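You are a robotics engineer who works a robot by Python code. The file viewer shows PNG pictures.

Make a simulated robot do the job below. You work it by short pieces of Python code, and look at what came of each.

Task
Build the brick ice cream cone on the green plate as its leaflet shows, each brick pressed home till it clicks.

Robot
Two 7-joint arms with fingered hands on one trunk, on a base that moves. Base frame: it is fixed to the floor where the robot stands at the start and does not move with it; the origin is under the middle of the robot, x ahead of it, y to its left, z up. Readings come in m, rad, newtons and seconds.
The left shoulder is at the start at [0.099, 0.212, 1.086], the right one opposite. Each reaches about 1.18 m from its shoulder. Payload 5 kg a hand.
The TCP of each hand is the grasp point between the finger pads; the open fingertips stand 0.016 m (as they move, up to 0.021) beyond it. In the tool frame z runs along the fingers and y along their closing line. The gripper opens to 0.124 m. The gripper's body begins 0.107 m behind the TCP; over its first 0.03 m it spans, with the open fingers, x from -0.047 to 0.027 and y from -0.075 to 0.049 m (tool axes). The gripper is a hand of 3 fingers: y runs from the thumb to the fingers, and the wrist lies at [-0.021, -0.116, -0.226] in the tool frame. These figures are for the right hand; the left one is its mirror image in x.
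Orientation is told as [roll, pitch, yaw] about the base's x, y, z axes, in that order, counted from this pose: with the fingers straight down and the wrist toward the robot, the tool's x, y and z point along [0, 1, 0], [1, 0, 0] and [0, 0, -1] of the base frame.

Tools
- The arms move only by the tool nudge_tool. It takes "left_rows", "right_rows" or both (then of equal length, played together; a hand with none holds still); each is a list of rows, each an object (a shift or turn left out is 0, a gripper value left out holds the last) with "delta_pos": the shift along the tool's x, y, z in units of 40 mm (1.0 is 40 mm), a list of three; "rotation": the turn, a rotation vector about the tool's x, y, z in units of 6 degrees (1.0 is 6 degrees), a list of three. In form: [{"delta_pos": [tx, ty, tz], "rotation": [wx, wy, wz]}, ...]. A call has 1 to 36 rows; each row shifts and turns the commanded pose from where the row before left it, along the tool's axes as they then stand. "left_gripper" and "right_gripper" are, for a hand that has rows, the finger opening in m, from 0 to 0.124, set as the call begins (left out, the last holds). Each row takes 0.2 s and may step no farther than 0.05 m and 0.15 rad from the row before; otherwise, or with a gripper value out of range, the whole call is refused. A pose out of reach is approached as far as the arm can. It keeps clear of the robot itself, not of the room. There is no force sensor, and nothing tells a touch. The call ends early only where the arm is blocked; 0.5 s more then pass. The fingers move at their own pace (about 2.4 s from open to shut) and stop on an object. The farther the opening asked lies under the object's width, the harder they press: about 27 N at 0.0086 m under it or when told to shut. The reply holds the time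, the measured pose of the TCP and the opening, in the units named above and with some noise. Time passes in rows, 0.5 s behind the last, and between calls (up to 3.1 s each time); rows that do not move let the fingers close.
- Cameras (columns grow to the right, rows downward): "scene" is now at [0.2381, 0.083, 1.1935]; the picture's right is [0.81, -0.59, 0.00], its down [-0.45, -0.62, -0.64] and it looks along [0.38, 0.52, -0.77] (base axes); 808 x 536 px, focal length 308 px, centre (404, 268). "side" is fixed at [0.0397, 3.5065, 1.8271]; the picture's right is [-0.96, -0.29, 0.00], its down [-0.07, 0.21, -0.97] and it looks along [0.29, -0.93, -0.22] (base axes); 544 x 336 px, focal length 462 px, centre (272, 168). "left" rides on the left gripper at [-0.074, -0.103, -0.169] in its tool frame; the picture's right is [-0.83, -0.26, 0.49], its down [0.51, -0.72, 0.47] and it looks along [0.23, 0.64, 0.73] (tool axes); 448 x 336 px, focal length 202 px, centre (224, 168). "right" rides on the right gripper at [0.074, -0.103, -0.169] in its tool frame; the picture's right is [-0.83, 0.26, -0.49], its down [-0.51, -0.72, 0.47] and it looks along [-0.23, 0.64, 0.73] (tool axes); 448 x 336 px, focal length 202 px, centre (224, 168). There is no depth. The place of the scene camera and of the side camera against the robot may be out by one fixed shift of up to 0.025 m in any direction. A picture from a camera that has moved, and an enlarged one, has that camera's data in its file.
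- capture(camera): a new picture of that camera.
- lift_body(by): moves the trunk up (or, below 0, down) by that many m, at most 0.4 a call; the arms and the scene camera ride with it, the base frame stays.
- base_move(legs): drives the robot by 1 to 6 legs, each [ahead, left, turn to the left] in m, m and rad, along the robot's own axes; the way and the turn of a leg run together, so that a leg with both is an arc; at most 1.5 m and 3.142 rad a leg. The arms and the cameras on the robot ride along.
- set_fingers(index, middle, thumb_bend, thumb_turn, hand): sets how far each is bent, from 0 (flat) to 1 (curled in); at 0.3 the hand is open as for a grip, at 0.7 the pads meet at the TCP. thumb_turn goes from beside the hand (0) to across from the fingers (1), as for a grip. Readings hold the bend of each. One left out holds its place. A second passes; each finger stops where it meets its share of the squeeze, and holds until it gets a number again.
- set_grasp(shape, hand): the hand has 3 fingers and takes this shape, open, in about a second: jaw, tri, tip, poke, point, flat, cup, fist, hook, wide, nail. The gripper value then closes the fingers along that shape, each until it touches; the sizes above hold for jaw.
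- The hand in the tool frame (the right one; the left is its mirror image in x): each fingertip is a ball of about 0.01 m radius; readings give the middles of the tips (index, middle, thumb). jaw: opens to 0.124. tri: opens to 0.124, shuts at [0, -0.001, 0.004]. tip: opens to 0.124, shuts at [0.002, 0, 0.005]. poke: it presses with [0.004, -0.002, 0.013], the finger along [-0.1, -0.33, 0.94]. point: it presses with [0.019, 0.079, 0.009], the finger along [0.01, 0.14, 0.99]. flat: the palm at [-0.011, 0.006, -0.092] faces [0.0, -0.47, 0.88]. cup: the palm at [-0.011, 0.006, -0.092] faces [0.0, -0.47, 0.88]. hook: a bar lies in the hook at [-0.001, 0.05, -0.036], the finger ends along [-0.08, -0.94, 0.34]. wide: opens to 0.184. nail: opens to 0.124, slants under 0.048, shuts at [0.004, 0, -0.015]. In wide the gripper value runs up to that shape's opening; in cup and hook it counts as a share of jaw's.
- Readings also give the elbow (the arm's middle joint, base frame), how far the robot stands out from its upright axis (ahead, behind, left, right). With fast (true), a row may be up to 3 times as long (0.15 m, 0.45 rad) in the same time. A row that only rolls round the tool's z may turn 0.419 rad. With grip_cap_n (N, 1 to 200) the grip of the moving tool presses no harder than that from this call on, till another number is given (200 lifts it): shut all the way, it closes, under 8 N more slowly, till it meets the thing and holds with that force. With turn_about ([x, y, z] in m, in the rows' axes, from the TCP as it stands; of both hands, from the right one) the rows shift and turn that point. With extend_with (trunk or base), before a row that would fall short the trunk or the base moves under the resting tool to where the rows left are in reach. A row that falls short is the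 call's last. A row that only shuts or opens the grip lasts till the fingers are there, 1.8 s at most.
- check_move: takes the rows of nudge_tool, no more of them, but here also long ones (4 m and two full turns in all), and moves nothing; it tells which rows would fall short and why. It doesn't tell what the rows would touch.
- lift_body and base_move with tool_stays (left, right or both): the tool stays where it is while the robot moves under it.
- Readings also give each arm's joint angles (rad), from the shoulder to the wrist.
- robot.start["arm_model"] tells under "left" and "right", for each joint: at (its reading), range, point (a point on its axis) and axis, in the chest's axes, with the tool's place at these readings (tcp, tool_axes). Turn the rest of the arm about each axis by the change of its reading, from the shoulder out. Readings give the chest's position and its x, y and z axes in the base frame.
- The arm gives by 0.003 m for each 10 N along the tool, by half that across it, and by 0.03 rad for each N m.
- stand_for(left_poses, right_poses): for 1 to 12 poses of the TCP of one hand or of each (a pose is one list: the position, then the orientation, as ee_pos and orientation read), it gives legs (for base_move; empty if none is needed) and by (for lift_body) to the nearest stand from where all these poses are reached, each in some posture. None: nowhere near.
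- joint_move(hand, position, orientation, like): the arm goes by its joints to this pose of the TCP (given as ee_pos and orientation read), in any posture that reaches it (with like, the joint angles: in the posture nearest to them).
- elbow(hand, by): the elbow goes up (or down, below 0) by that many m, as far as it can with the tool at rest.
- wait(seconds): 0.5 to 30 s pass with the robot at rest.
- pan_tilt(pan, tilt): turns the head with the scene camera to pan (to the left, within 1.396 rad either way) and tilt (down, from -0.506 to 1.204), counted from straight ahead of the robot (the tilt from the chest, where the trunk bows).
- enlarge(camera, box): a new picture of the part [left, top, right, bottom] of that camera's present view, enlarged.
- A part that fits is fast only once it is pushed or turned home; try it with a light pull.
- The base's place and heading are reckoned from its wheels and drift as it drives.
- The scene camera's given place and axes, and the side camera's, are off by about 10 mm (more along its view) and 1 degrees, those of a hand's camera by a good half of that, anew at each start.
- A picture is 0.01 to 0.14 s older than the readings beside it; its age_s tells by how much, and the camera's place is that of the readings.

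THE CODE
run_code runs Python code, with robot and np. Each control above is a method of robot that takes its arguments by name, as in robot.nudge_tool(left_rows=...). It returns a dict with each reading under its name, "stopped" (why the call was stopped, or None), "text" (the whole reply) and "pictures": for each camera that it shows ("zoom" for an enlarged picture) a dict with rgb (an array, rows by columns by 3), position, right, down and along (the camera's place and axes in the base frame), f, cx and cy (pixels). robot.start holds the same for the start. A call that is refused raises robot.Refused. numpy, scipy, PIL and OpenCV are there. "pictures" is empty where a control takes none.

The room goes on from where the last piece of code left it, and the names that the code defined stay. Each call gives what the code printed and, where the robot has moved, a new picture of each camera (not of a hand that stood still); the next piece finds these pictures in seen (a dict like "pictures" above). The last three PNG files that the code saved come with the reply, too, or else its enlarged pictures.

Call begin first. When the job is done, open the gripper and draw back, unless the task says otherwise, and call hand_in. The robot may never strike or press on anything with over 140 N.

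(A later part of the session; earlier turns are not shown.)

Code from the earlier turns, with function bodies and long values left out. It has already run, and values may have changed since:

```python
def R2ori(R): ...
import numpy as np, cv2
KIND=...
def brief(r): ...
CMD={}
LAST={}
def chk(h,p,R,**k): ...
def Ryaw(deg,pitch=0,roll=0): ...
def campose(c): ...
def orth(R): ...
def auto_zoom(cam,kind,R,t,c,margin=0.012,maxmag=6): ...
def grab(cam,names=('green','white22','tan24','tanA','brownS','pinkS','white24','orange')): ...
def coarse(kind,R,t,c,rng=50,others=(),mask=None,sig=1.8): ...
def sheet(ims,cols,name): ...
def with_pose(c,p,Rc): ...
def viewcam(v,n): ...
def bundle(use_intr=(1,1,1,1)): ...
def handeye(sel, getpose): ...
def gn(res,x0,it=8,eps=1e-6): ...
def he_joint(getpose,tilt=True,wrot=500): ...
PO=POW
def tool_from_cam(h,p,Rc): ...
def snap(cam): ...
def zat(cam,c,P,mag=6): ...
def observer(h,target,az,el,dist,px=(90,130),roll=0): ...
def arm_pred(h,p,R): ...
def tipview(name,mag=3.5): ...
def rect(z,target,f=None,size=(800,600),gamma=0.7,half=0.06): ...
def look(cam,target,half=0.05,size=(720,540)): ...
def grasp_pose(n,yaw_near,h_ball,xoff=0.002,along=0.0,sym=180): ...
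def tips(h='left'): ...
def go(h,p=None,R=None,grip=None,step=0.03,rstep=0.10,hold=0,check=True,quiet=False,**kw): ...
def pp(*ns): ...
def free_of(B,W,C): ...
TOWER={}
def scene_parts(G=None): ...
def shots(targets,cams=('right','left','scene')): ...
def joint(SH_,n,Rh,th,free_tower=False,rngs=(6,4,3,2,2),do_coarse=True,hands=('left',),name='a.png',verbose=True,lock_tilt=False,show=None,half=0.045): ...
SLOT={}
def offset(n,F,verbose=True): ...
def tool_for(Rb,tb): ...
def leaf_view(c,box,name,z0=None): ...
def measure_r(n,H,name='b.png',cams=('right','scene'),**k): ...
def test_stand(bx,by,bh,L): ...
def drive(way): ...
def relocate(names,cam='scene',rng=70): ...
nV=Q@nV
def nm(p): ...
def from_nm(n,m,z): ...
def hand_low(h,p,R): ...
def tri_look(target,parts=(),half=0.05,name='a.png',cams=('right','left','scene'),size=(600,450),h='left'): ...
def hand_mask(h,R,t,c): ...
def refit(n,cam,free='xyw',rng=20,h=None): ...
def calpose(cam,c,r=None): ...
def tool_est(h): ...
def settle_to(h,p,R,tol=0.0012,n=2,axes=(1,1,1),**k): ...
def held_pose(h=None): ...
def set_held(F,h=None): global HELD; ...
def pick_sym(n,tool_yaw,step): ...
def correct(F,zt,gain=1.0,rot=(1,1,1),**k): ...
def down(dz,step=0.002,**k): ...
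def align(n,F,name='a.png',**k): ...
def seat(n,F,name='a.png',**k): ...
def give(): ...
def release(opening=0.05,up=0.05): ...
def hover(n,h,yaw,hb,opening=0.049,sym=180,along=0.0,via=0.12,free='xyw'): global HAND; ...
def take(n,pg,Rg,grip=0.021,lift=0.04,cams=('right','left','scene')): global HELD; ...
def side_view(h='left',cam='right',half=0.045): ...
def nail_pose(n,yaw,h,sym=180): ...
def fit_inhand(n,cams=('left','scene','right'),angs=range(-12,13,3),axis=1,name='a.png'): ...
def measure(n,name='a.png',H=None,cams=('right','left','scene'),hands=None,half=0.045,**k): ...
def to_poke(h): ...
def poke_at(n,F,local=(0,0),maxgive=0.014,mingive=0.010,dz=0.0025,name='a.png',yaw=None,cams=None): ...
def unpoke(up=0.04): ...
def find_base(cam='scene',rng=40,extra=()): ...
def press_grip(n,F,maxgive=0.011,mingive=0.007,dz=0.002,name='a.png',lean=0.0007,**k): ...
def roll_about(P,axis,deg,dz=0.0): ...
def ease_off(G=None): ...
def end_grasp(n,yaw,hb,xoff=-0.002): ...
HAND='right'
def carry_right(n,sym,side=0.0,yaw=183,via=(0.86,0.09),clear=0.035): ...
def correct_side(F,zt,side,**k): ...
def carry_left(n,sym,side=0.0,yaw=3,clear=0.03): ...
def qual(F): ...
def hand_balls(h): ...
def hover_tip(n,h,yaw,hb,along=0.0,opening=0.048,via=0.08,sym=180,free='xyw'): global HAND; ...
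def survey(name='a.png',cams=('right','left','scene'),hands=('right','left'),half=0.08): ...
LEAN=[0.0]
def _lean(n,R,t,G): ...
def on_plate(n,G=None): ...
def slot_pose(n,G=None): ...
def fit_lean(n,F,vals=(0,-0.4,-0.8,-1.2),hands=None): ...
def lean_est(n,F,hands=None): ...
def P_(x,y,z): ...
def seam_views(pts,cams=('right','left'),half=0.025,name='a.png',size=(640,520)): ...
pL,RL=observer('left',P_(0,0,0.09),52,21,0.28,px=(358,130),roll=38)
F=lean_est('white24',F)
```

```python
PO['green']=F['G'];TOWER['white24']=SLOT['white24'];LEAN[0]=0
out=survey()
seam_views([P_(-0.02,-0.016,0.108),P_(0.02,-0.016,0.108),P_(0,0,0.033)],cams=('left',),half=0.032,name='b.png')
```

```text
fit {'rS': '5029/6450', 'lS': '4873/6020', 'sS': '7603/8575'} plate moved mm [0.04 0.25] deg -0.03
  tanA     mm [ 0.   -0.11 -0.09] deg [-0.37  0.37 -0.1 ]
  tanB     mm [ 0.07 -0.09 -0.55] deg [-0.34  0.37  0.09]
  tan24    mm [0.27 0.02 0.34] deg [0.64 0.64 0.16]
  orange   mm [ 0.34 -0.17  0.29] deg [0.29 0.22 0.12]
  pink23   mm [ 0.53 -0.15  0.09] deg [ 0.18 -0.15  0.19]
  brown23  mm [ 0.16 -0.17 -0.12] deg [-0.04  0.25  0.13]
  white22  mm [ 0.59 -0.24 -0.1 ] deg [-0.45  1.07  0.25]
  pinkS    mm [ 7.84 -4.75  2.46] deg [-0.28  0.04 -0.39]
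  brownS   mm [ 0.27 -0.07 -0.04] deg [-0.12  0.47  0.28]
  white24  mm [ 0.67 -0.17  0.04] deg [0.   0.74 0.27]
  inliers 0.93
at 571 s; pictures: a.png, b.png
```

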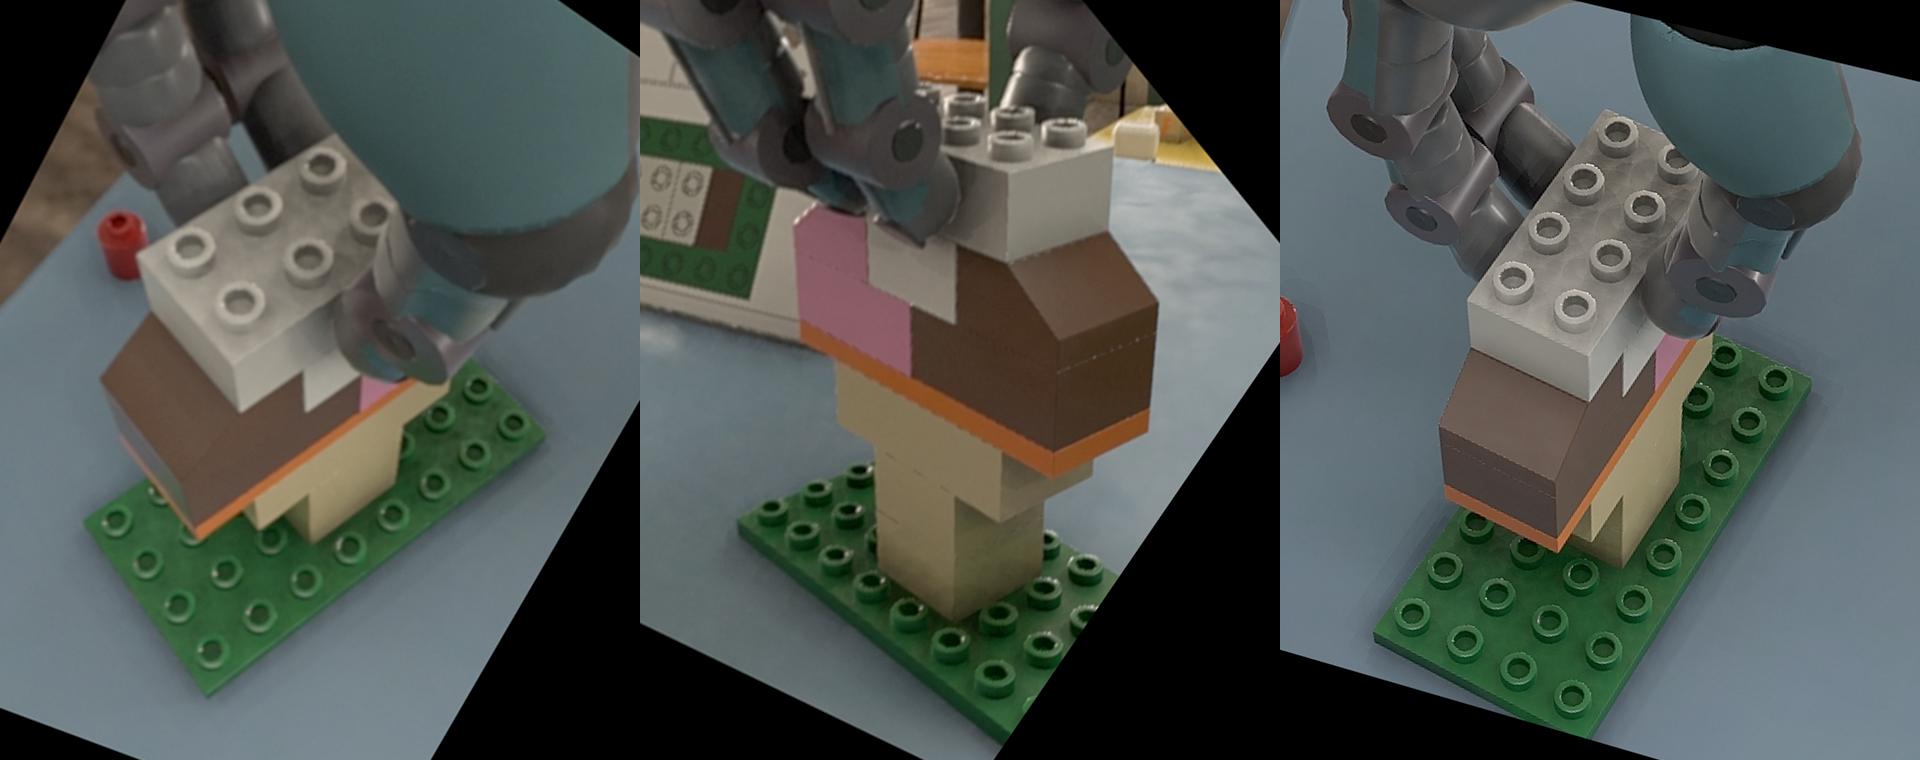

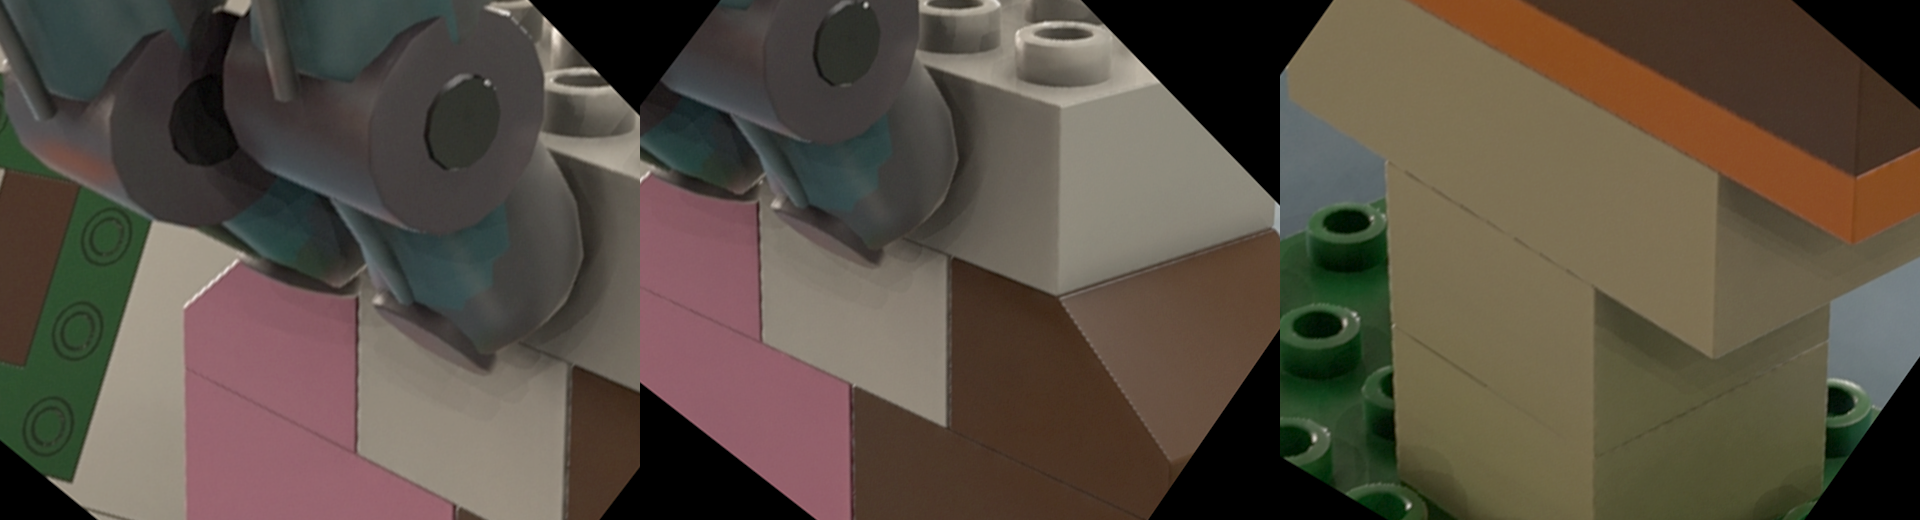

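```python
roll_about(P_(0,0,0.03),[1,0,0],-0.4)
TOWER.pop('white24')
F=measure('white24',verbose=False);PO['green']=F['G'];F=lean_est('white24',F);set_held(F)
print((tool_est(HAND)[0]-CMD[HAND][0])*1000)
seam_views([P_(-0.02,-0.016,0.108),P_(0.02,-0.016,0.108),P_(0,0,0.033)],cams=('left',),half=0.032,name='b.png')
```

```text
white24 offset mm (x,y,z) [ 0.04 -0.22 -0.02] turn deg [0.55 0.18 0.26]
   lean [(-0.35, 0.816), (0, 0.841), (0.35, 0.838), (0.7, 0.807)]
  white24 offset mm (x,y,z) [ 0.04 -0.21 -0.01] turn deg [0.57 0.18 0.25]
[-6.6973  1.884  13.0433]
at 572 s; pictures: scene, side, a.png, b.png
```

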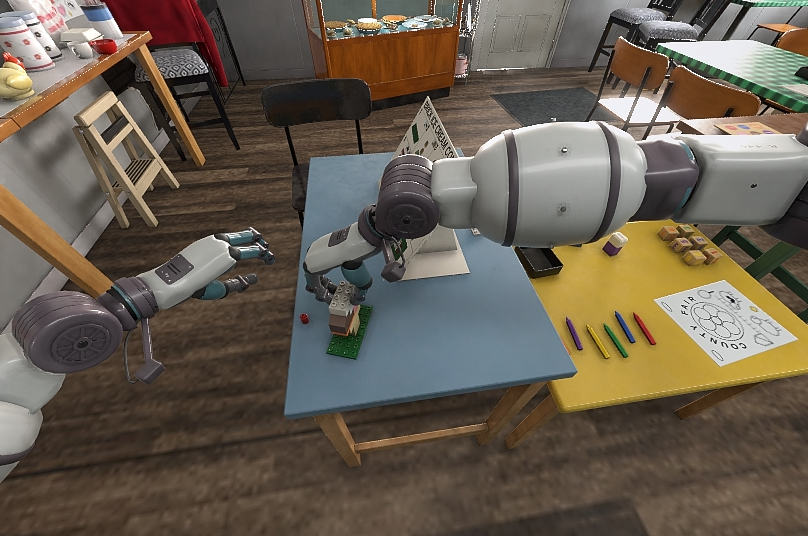

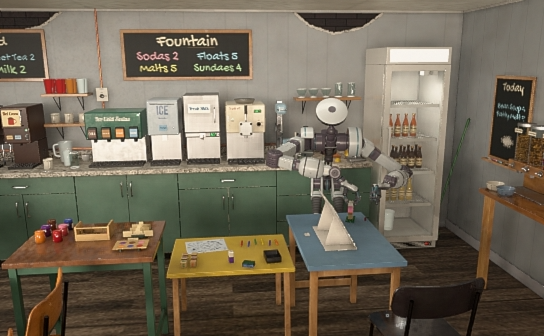

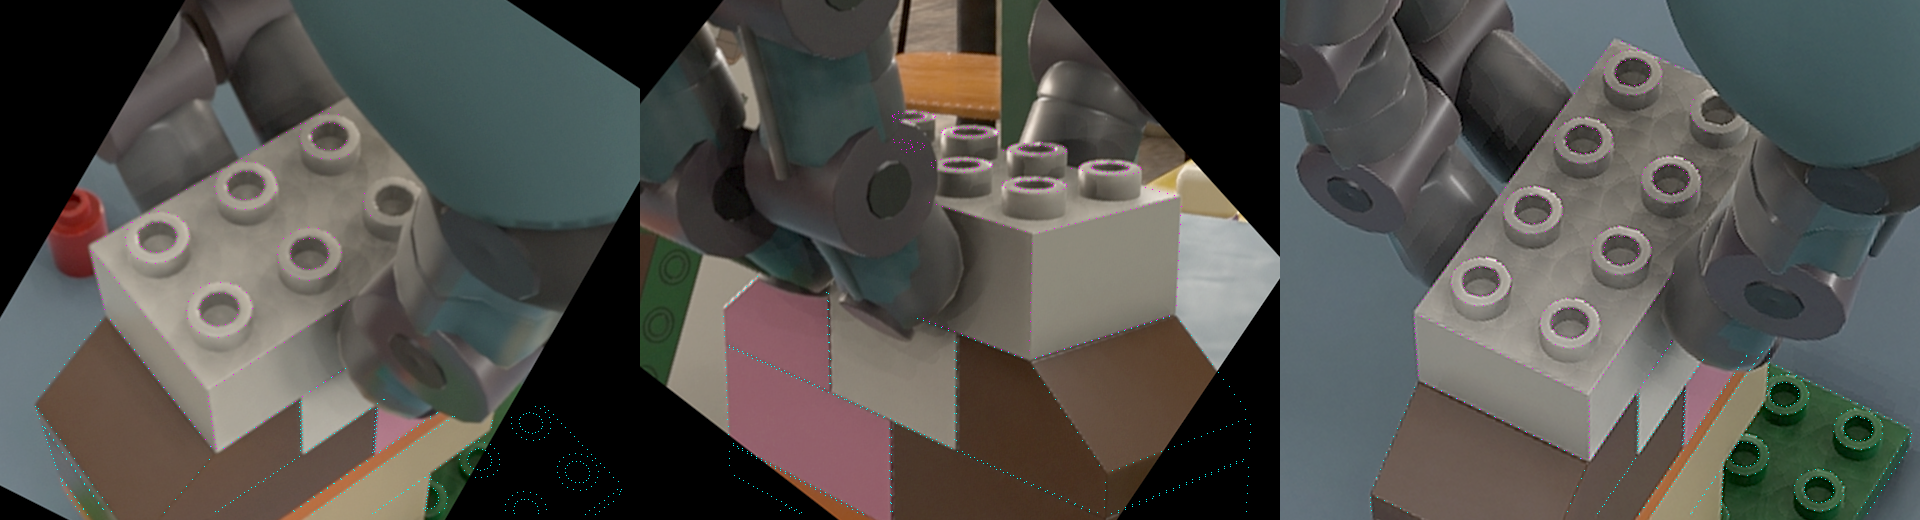

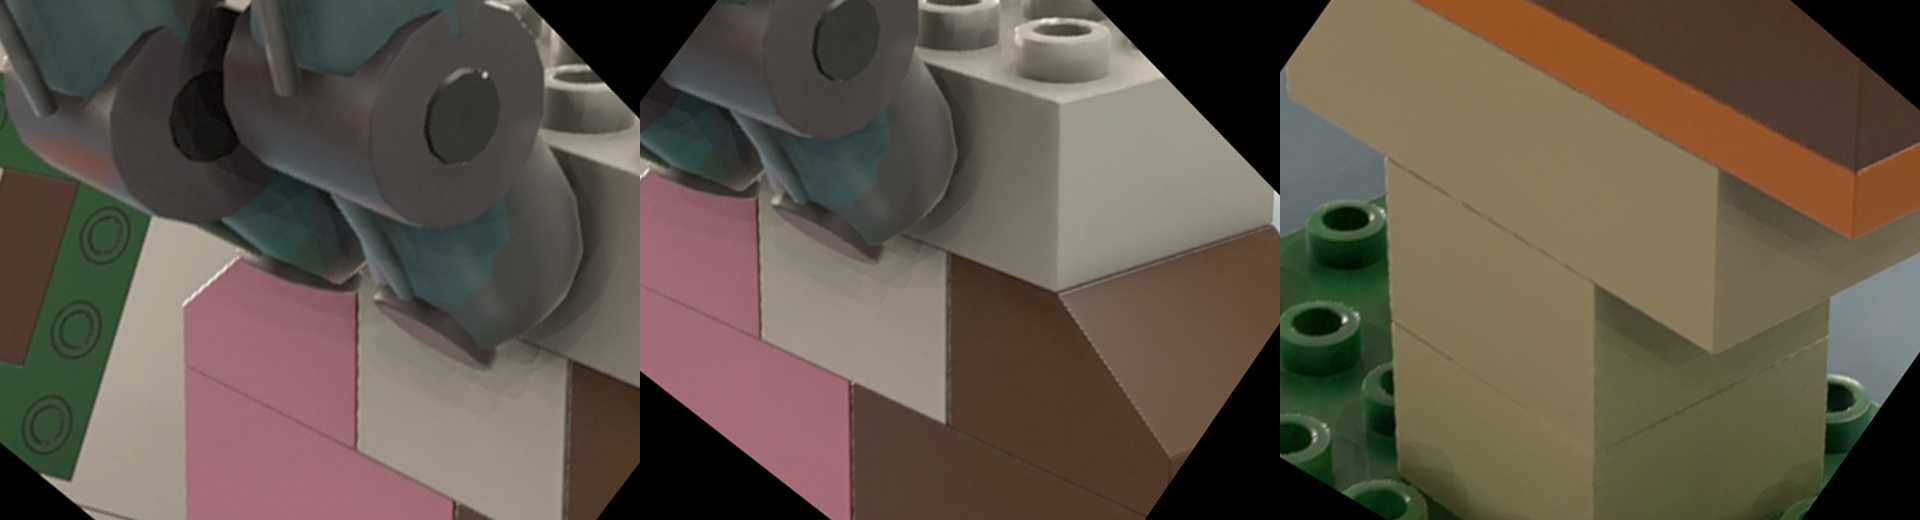

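```python
LEAN[0]=0.1
for i in range(2):
    roll_about(F['H'][1]+[0,0,0.01],[1,0,0],-1.0)
    F=measure('white24',verbose=False);PO['green']=F['G'];F=lean_est('white24',F);set_held(F)
    print((tool_est(HAND)[0]-CMD[HAND][0])*1000)
    if F['rv'][0]<0.004 or LEAN[0]<-0.3: break
```

```text
white24 offset mm (x,y,z) [ 0.01 -0.15 -0.17] turn deg [0.4  0.28 0.3 ]
   lean [(-0.25, 0.834), (0.1, 0.847), (0.45, 0.829), (0.8, 0.785)]
  white24 offset mm (x,y,z) [ 0.01 -0.15 -0.17] turn deg [0.41 0.28 0.3 ]
[-6.2936  1.5374 12.789 ]
  white24 offset mm (x,y,z) [-0.01 -0.21 -0.06] turn deg [0.47 0.19 0.25]
   lean [(-0.25, 0.825), (0.1, 0.842), (0.45, 0.829), (0.8, 0.801)]
  white24 offset mm (x,y,z) [ 0.   -0.21 -0.05] turn deg [0.49 0.18 0.24]
[-5.7044  1.5781 13.3069]
at 573 s; pictures: scene, side, a.png
```

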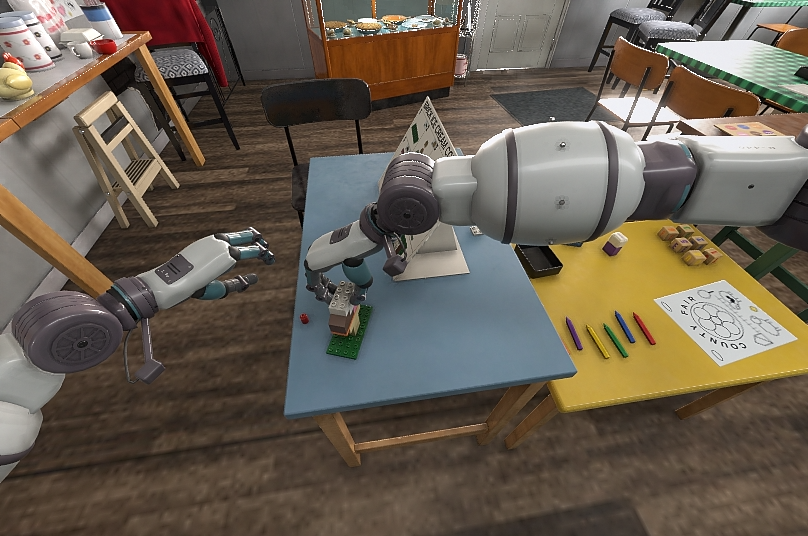

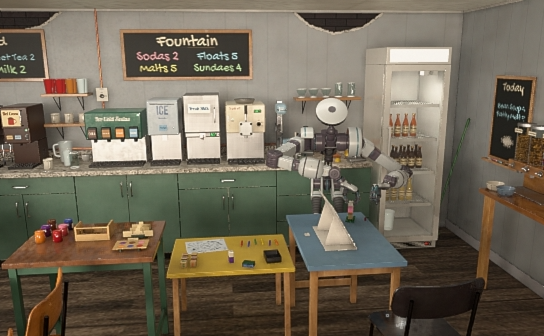

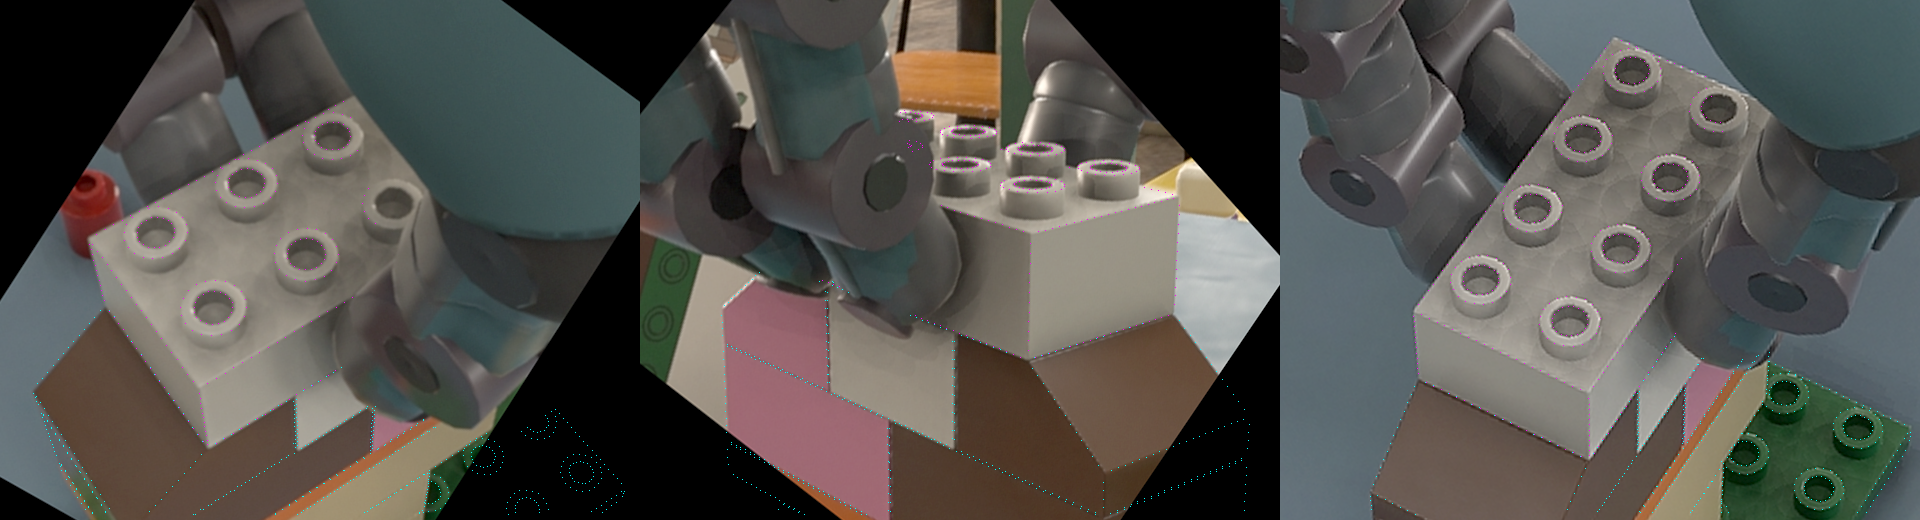

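```python
roll_about(F['H'][1]+[0,0,0.01],[1,0,0],1.2,dz=-0.003)
PO['green']=F['G'];TOWER['white24']=SLOT['white24']
release(0.05,0.055)
pR,RR_=observer('right',P_(0,0,0.085),150,20,0.28,px=(90,130),roll=-42)
print(nm(pR))
go('right',from_nm(0.72,0.10,0.93),RR_,grip=0.03);go('right',pR,RR_,hold=2)
LEAN[0]=0;find_base();out=survey()
seam_views([P_(-0.024,0,0.108),P_(0.024,0,0.108),P_(0,0,0.033)],half=0.032,name='b.png')
```

```text
right at [0.4023 0.3205 0.9001] err mm [-2.2 -0.4  1.2] rot mrad [4. 4. 2.] open 0.0505 elbow [0.9539, 0.3979, 1.1763]
[0.681 0.122 0.865]
Traceback (most recent call last):
  File "code112", line 6, in <module>
    go('right',from_nm(0.72,0.10,0.93),RR_,grip=0.03);go('right',pR,RR_,hold=2)
    ~~^^^^^^^^^^^^^^^^^^^^^^^^^^^^^^^^^^^^^^^^^^^^^^^
RuntimeError: not moved: right hand would fall short: row 11, 12 (row 11: joint 4 at its end (1 is at the shoulder); short by 0.015 m and 0.07 rad; the last pose is in reach with the trunk moved by 0.05 m; with extend_with the robot looks for a place from which the rows are in reach)
right fingertips at the last pose, as now bent (base frame): [[0.573, 0.396, 0.948], [0.59, 0.412, 0.954], [0.626, 0.373, 0.906]]
at 579 s; pictures: scene, right, side
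```

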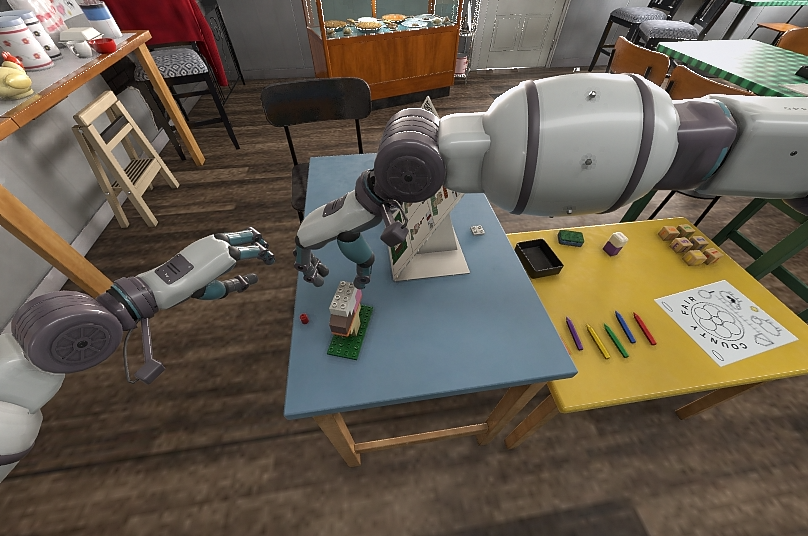

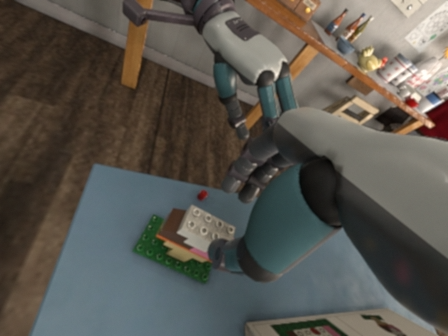

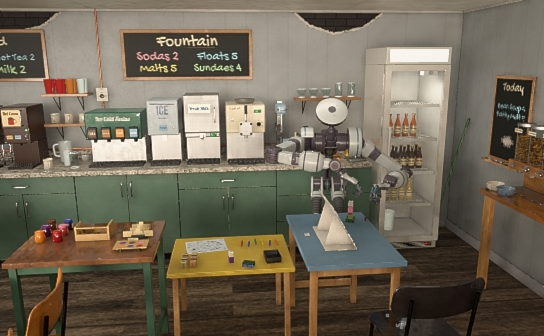

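```python
go('right',from_nm(0.68,0.09,0.91),Ryaw(180),grip=0.03)
go('right',from_nm(0.70,0.10,0.90),RR_);go('right',pR,RR_,hold=2)
LEAN[0]=0;find_base();out=survey()
seam_views([P_(-0.024,0,0.108),P_(0.024,0,0.108),P_(0,0,0.033)],half=0.032,name='b.png')
```

```text
right at [0.5715 0.3566 0.9106] err mm [-2.8 -2.   0.6] rot mrad [4. 4. 6.] open 0.0304 elbow [1.1255, 0.3226, 1.1865]
right at [0.5842 0.377  0.9011] err mm [-4.2  1.1  1.1] rot mrad [2. 4. 5.] open 0.028 elbow [1.1895, 0.2262, 1.0292]
right at [0.5582 0.3891 0.8656] err mm [-3.3  0.7  0.5] rot mrad [2. 3. 5.] open 0.028 elbow [1.1619, 0.2341, 1.0016]
  base moved [1.3 0.1 0. ] deg 0.28 [(1019, 1050, 0.21)]
  fit {'rS': '4580/6310', 'lS': '5245/6453', 'sS': '8422/9718'} plate moved mm [0.47 0.46] deg 0.01
  tanA     mm [-0.06 -0.07 -0.06] deg [ 0.05  0.48 -0.06]
  tanB     mm [-0.    0.01 -0.09] deg [ 0.24 -0.07  0.03]
  tan24    mm [0.1  0.   0.26] deg [0.36 0.54 0.15]
  orange   mm [ 0.11 -0.14  0.2 ] deg [0.08 0.34 0.17]
  pink23   mm [ 0.37 -0.17  0.09] deg [0.17 0.07 0.29]
  brown23  mm [-0.04 -0.04 -0.17] deg [0.12 0.67 0.05]
  white22  mm [ 0.52 -0.11 -0.12] deg [0.05 0.84 0.27]
  pinkS    mm [ 0.85 -0.1   0.84] deg [0.4  1.61 0.15]
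  brownS   mm [ 0.11 -0.03 -0.14] deg [-0.01  0.17  0.04]
  white24  mm [ 0.48 -0.08  0.02] deg [-0.12  0.65  0.23]
  inliers 0.91
at 585 s; pictures: scene, right, side, a.png, b.png
```

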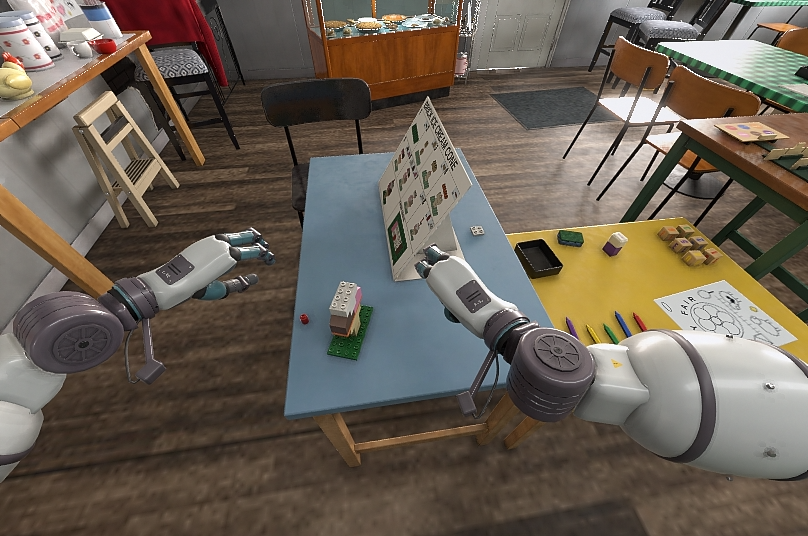

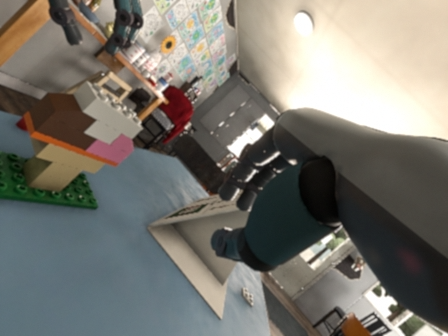

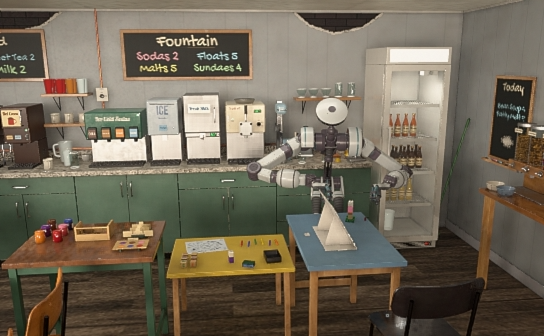

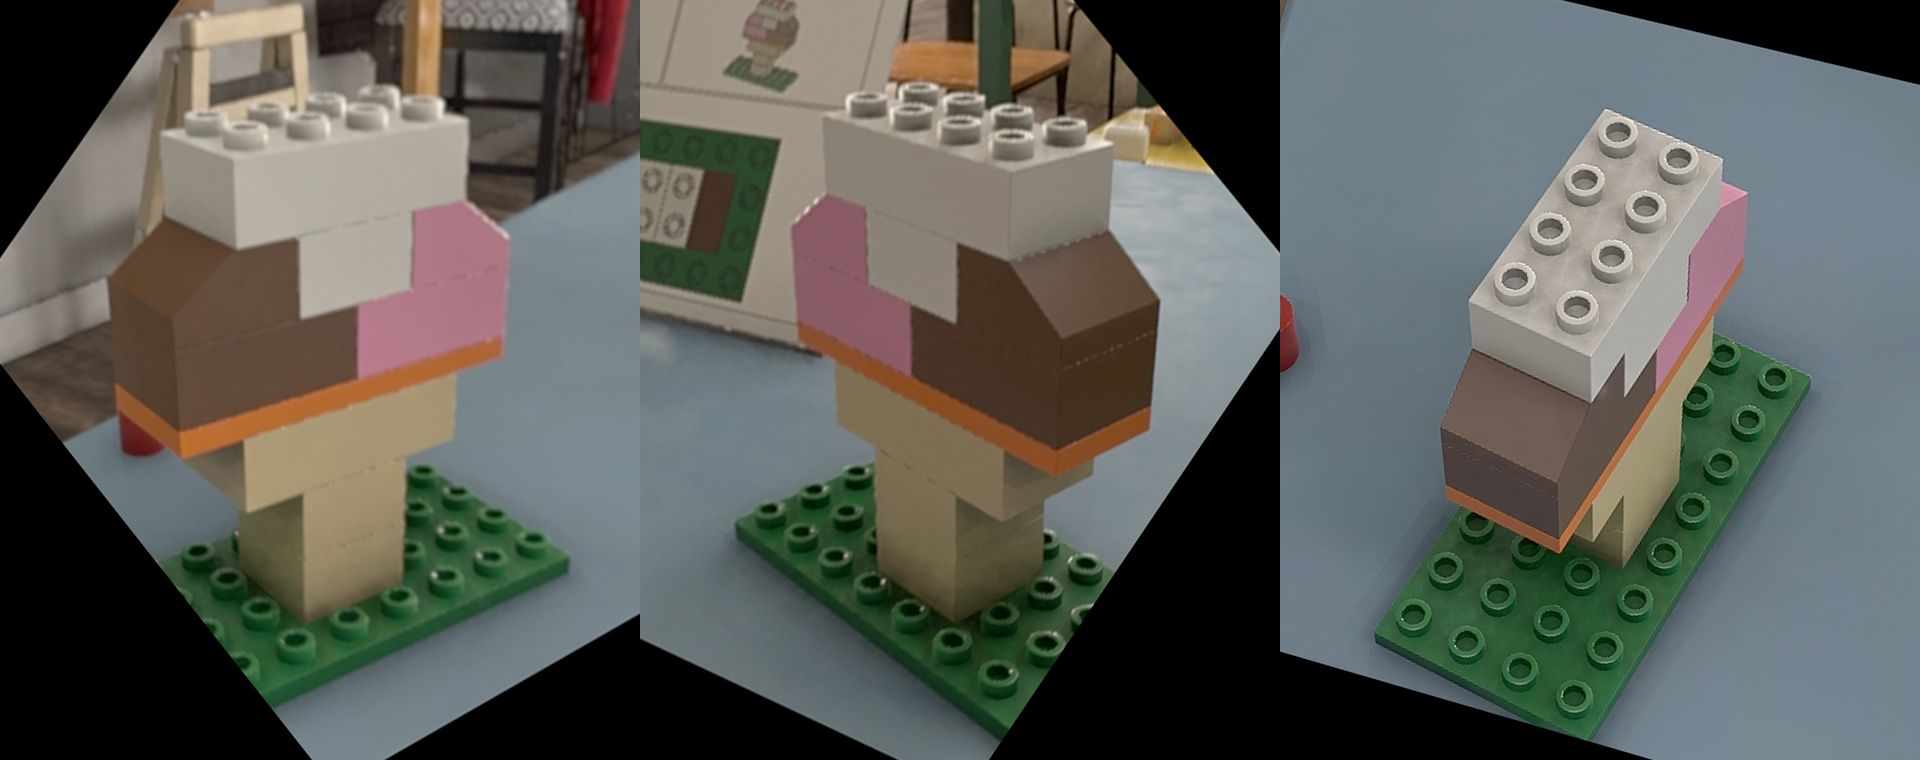

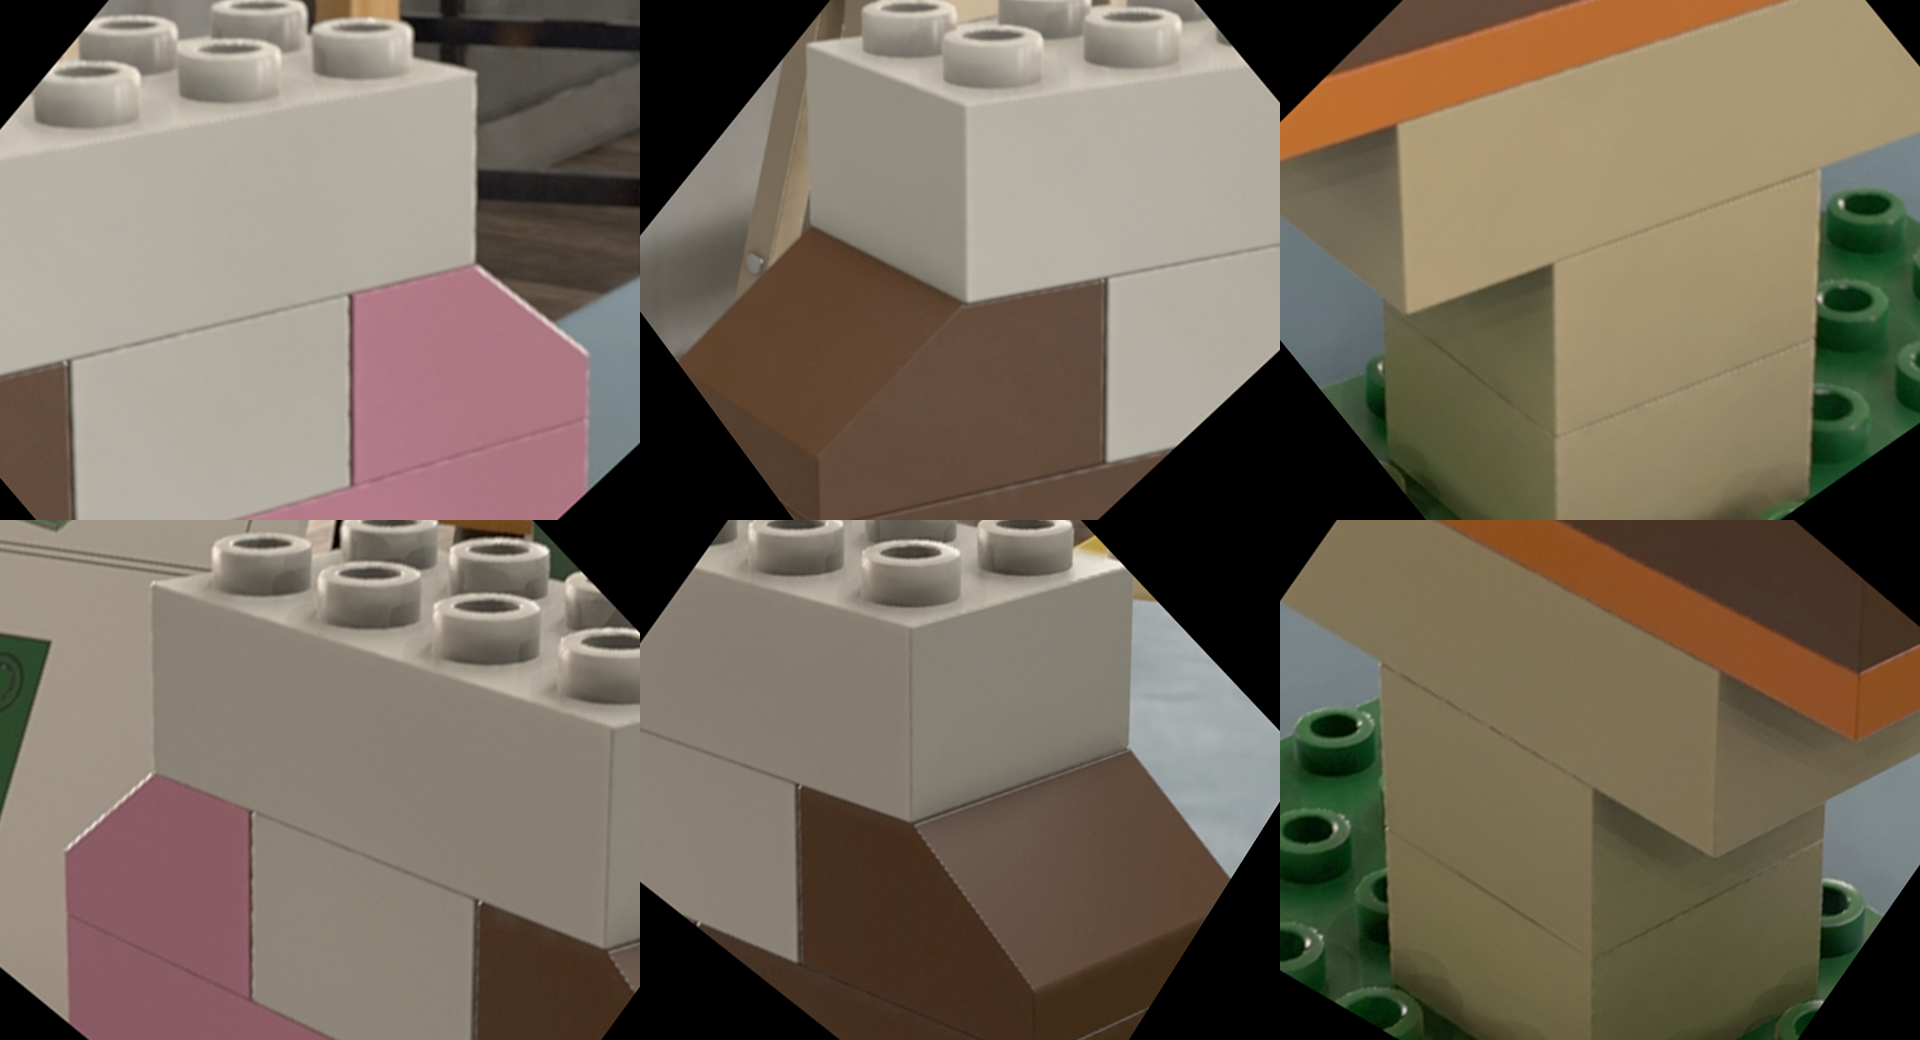

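```python
go('right',from_nm(0.70,0.10,0.90),RR_)
go('right',from_nm(0.80,0.09,0.90),Ryaw(190))
go('right',from_nm(0.93,0.13,0.89),Ryaw(206))
go('right',from_nm(0.935,0.28,0.87),Ryaw(206))
LAST['r']=robot.set_grasp(shape='nail',hand='right');go('right',grip=0.043,hold=8,grip_cap_n=200)
print(LAST['r']['right_fingertips'])
go('right',from_nm(0.925,0.40,0.83),Ryaw(206),hold=1)
HAND='right'
R2,t2=refit('whiteP','right',rng=30);print(nm(t2))
i1=tri_look(t2+[0,0,0.005],[(KIND['whiteP'],R2,t2)],name='a.png',h='right',cams=('right','scene'),half=0.07)
```

```text
right at [0.5879 0.3742 0.902 ] err mm [-0.5 -1.7  2. ] rot mrad [2. 3. 5.] open 0.028 elbow [1.1933, 0.2204, 1.0353]
right at [0.679  0.4095 0.902 ] err mm [-4.7  1.6  2. ] rot mrad [4. 2. 5.] open 0.028 elbow [1.1893, 0.2711, 1.2102]
right at [0.7798 0.4999 0.8913] err mm [-6.   2.1  1.3] rot mrad [3. 4. 5.] open 0.028 elbow [1.1898, 0.2692, 1.1997]
right at [0.7227 0.6421 0.871 ] err mm [-6.   5.5  1. ] rot mrad [-1.  2.  2.] open 0.028 elbow [1.0675, 0.3589, 1.1874]
right at [0.723  0.6417 0.8731] err mm [-5.7  5.1  3.1] rot mrad [4. 2. 5.] open 0.0422 elbow [1.068, 0.3605, 1.185]
[[0.0035, 0.0315, -0.0143], [-0.0129, -0.004, -0.057], [0.0026, -0.0326, -0.0165]]
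right at [0.6645 0.7422 0.8356] err mm [-5.7  0.3  5.6] rot mrad [3. 1. 5.] open 0.0422 elbow [0.9046, 0.4035, 1.1419]
  refit whiteP right [-0.4 -0.5  0. ] 0.04 [(271, 295, 0.25)]
[0.869 0.398 0.72 ]
at 598 s; pictures: scene, right, side, a.png
```

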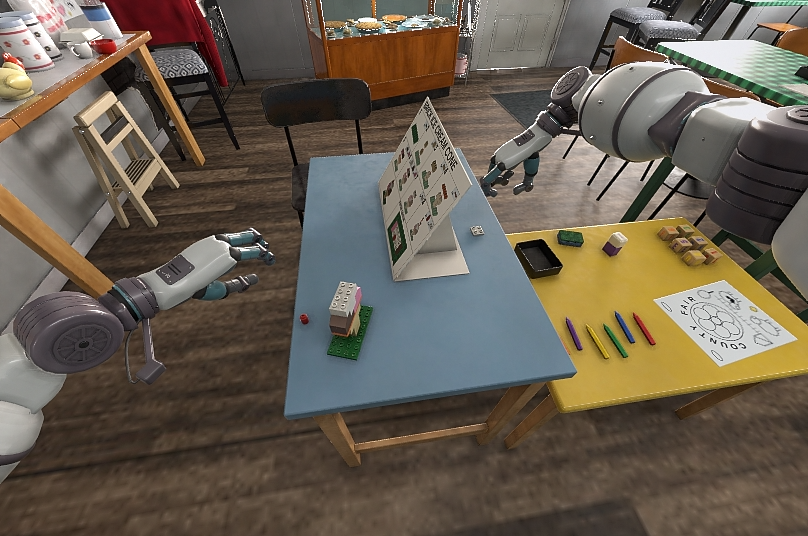

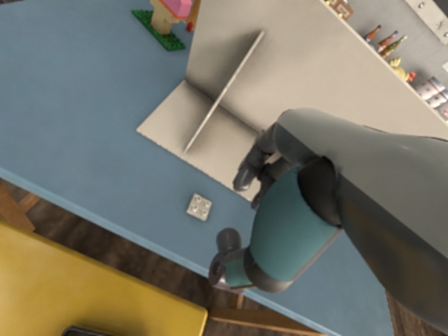

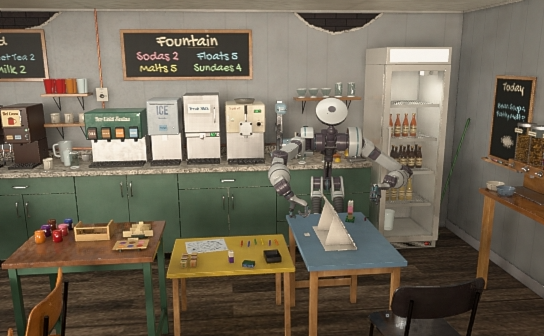

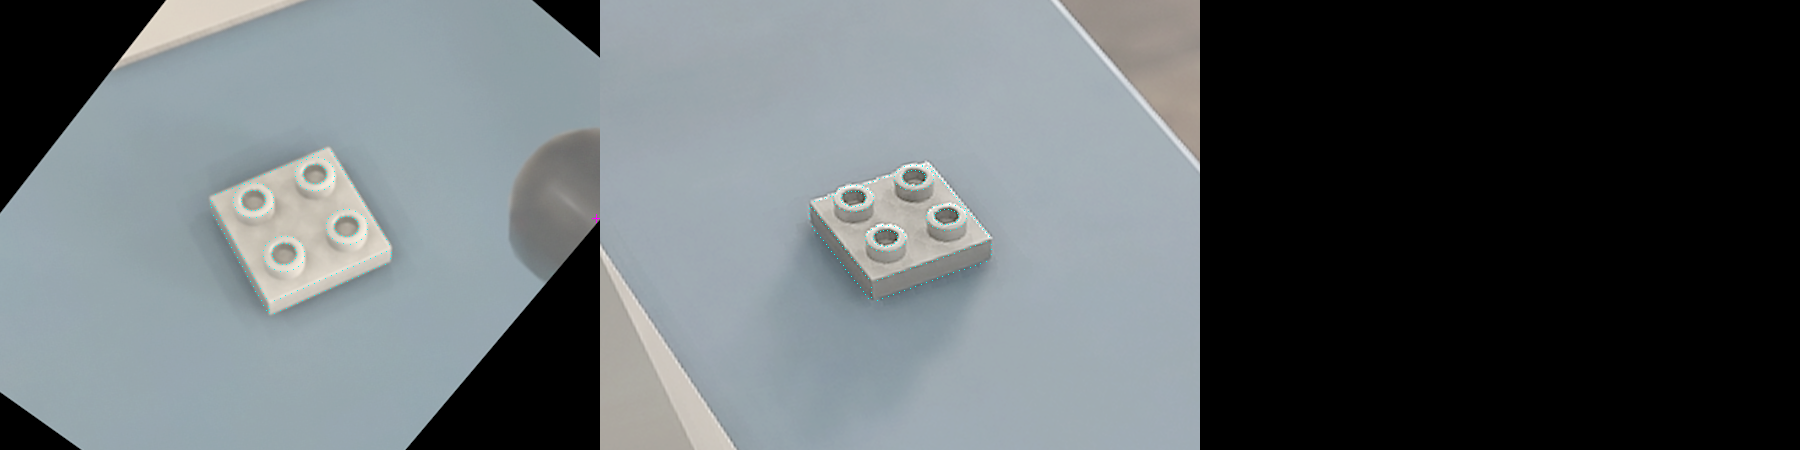

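```python
PO['whiteP']=(R2,t2)
pg,Rg=nail_pose('whiteP',206,'right',sym=90);print(pg,nm(pg),np.degrees(R2ori(Rg)))
go('right',pg+nV*0.03+[0,0,0.05],Rg,step=0.015)
settle_to('right',pg+[0,0,0.028],Rg,step=0.01,n=1)
R2,t2=refit('whiteP','right');PO['whiteP']=(R2,t2)
pg,Rg=nail_pose('whiteP',206,'right',sym=90)
i1=tri_look(t2+[0,0,0.03],[(KIND['whiteP'],R2,t2)],name='a.png',h='right',cams=('right','scene'),half=0.11)
```

```text
[0.6179 0.7206 0.7149] [0.869 0.402 0.715] [   0.        0.     -153.8117]
right at [0.641  0.7365 0.7649] err mm [-4.2  3.5 -0. ] rot mrad [3. 1. 2.] open 0.0422 elbow [0.8701, 0.3998, 1.1035]
right at [0.6137 0.7217 0.7444] err mm [-4.2  1.1  1.5] rot mrad [ 4. -0.  2.] open 0.0422 elbow [0.8669, 0.3978, 1.0965]
   trimmed [ 5.2 -0.6 -0.6] -> [-0.4 -0.3  0.8]
  refit whiteP right [1. 0. 0.] 0.04 [(238, 260, 0.27)]
at 601 s; pictures: scene, right, side, a.png
```

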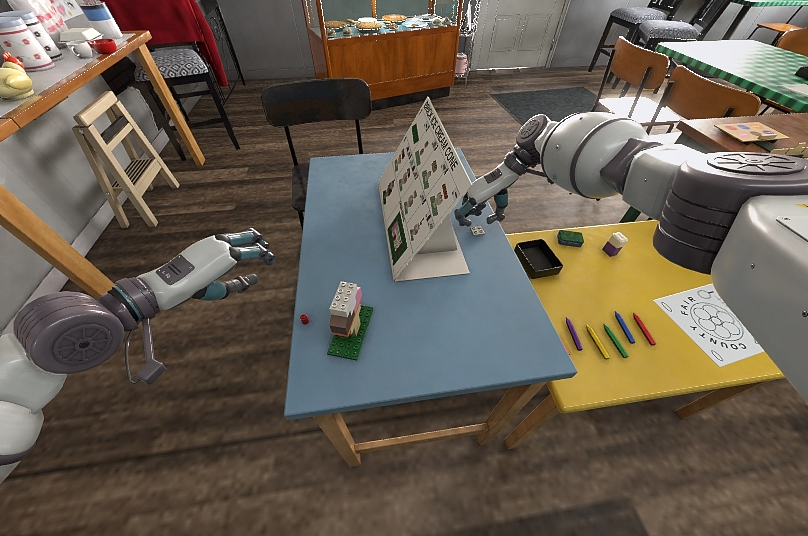

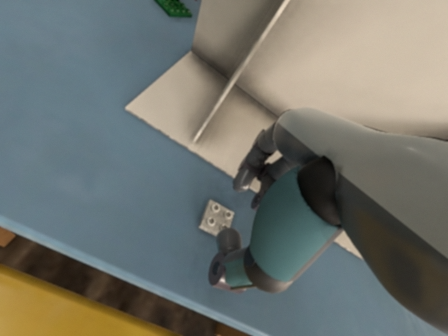

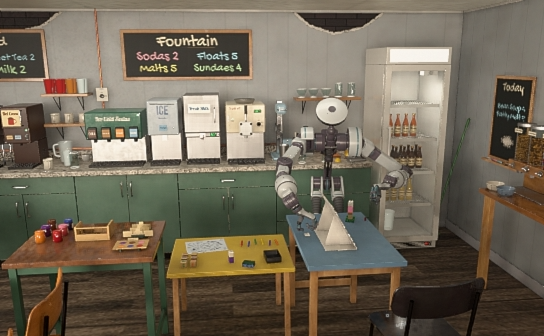

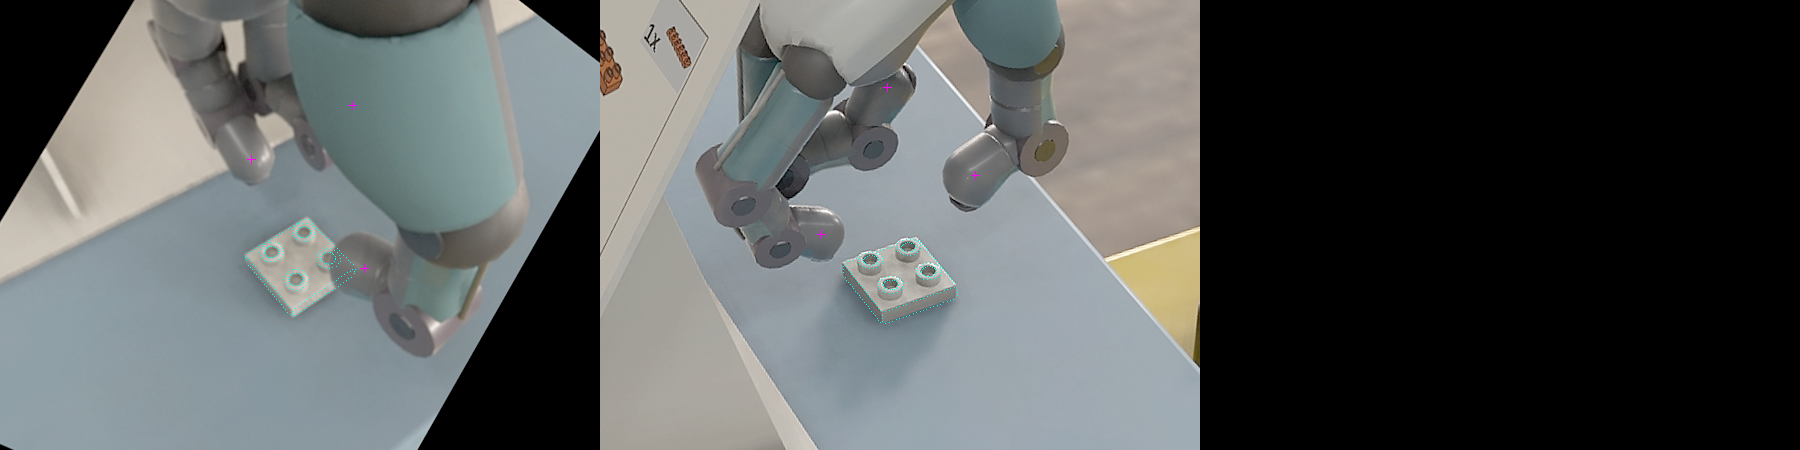

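```python
h='right'
go(h,CMD[h][0]+pg+[0,0,0.007]-tool_est(h)[0],Rg,step=0.007,hold=2);print(((tool_est(h)[0]-pg)*1000).round(1))
go(h,CMD[h][0]+pg-tool_est(h)[0],Rg,step=0.003,hold=2);print(((tool_est(h)[0]-pg)*1000).round(1),give())
i1=tri_look(t2+[0,0,0.008],pp('whiteP'),name='a.png',h='right',cams=('right','scene'),half=0.05)
```

```text
right at [0.6185 0.7214 0.724 ] err mm [-6.   1.1  3.4] rot mrad [3. 1. 1.] open 0.0422 elbow [0.8597, 0.3962, 1.0802]
[-1.3  1.1  8.8]
right at [0.6214 0.7203 0.716 ] err mm [-4.5  1.   4.2] rot mrad [4. 2. 1.] open 0.0423 elbow [0.8572, 0.3944, 1.0792]
[ 0.7 -0.2  0.9] 0.003994875504422124
at 604 s; pictures: scene, right, side, a.png
```

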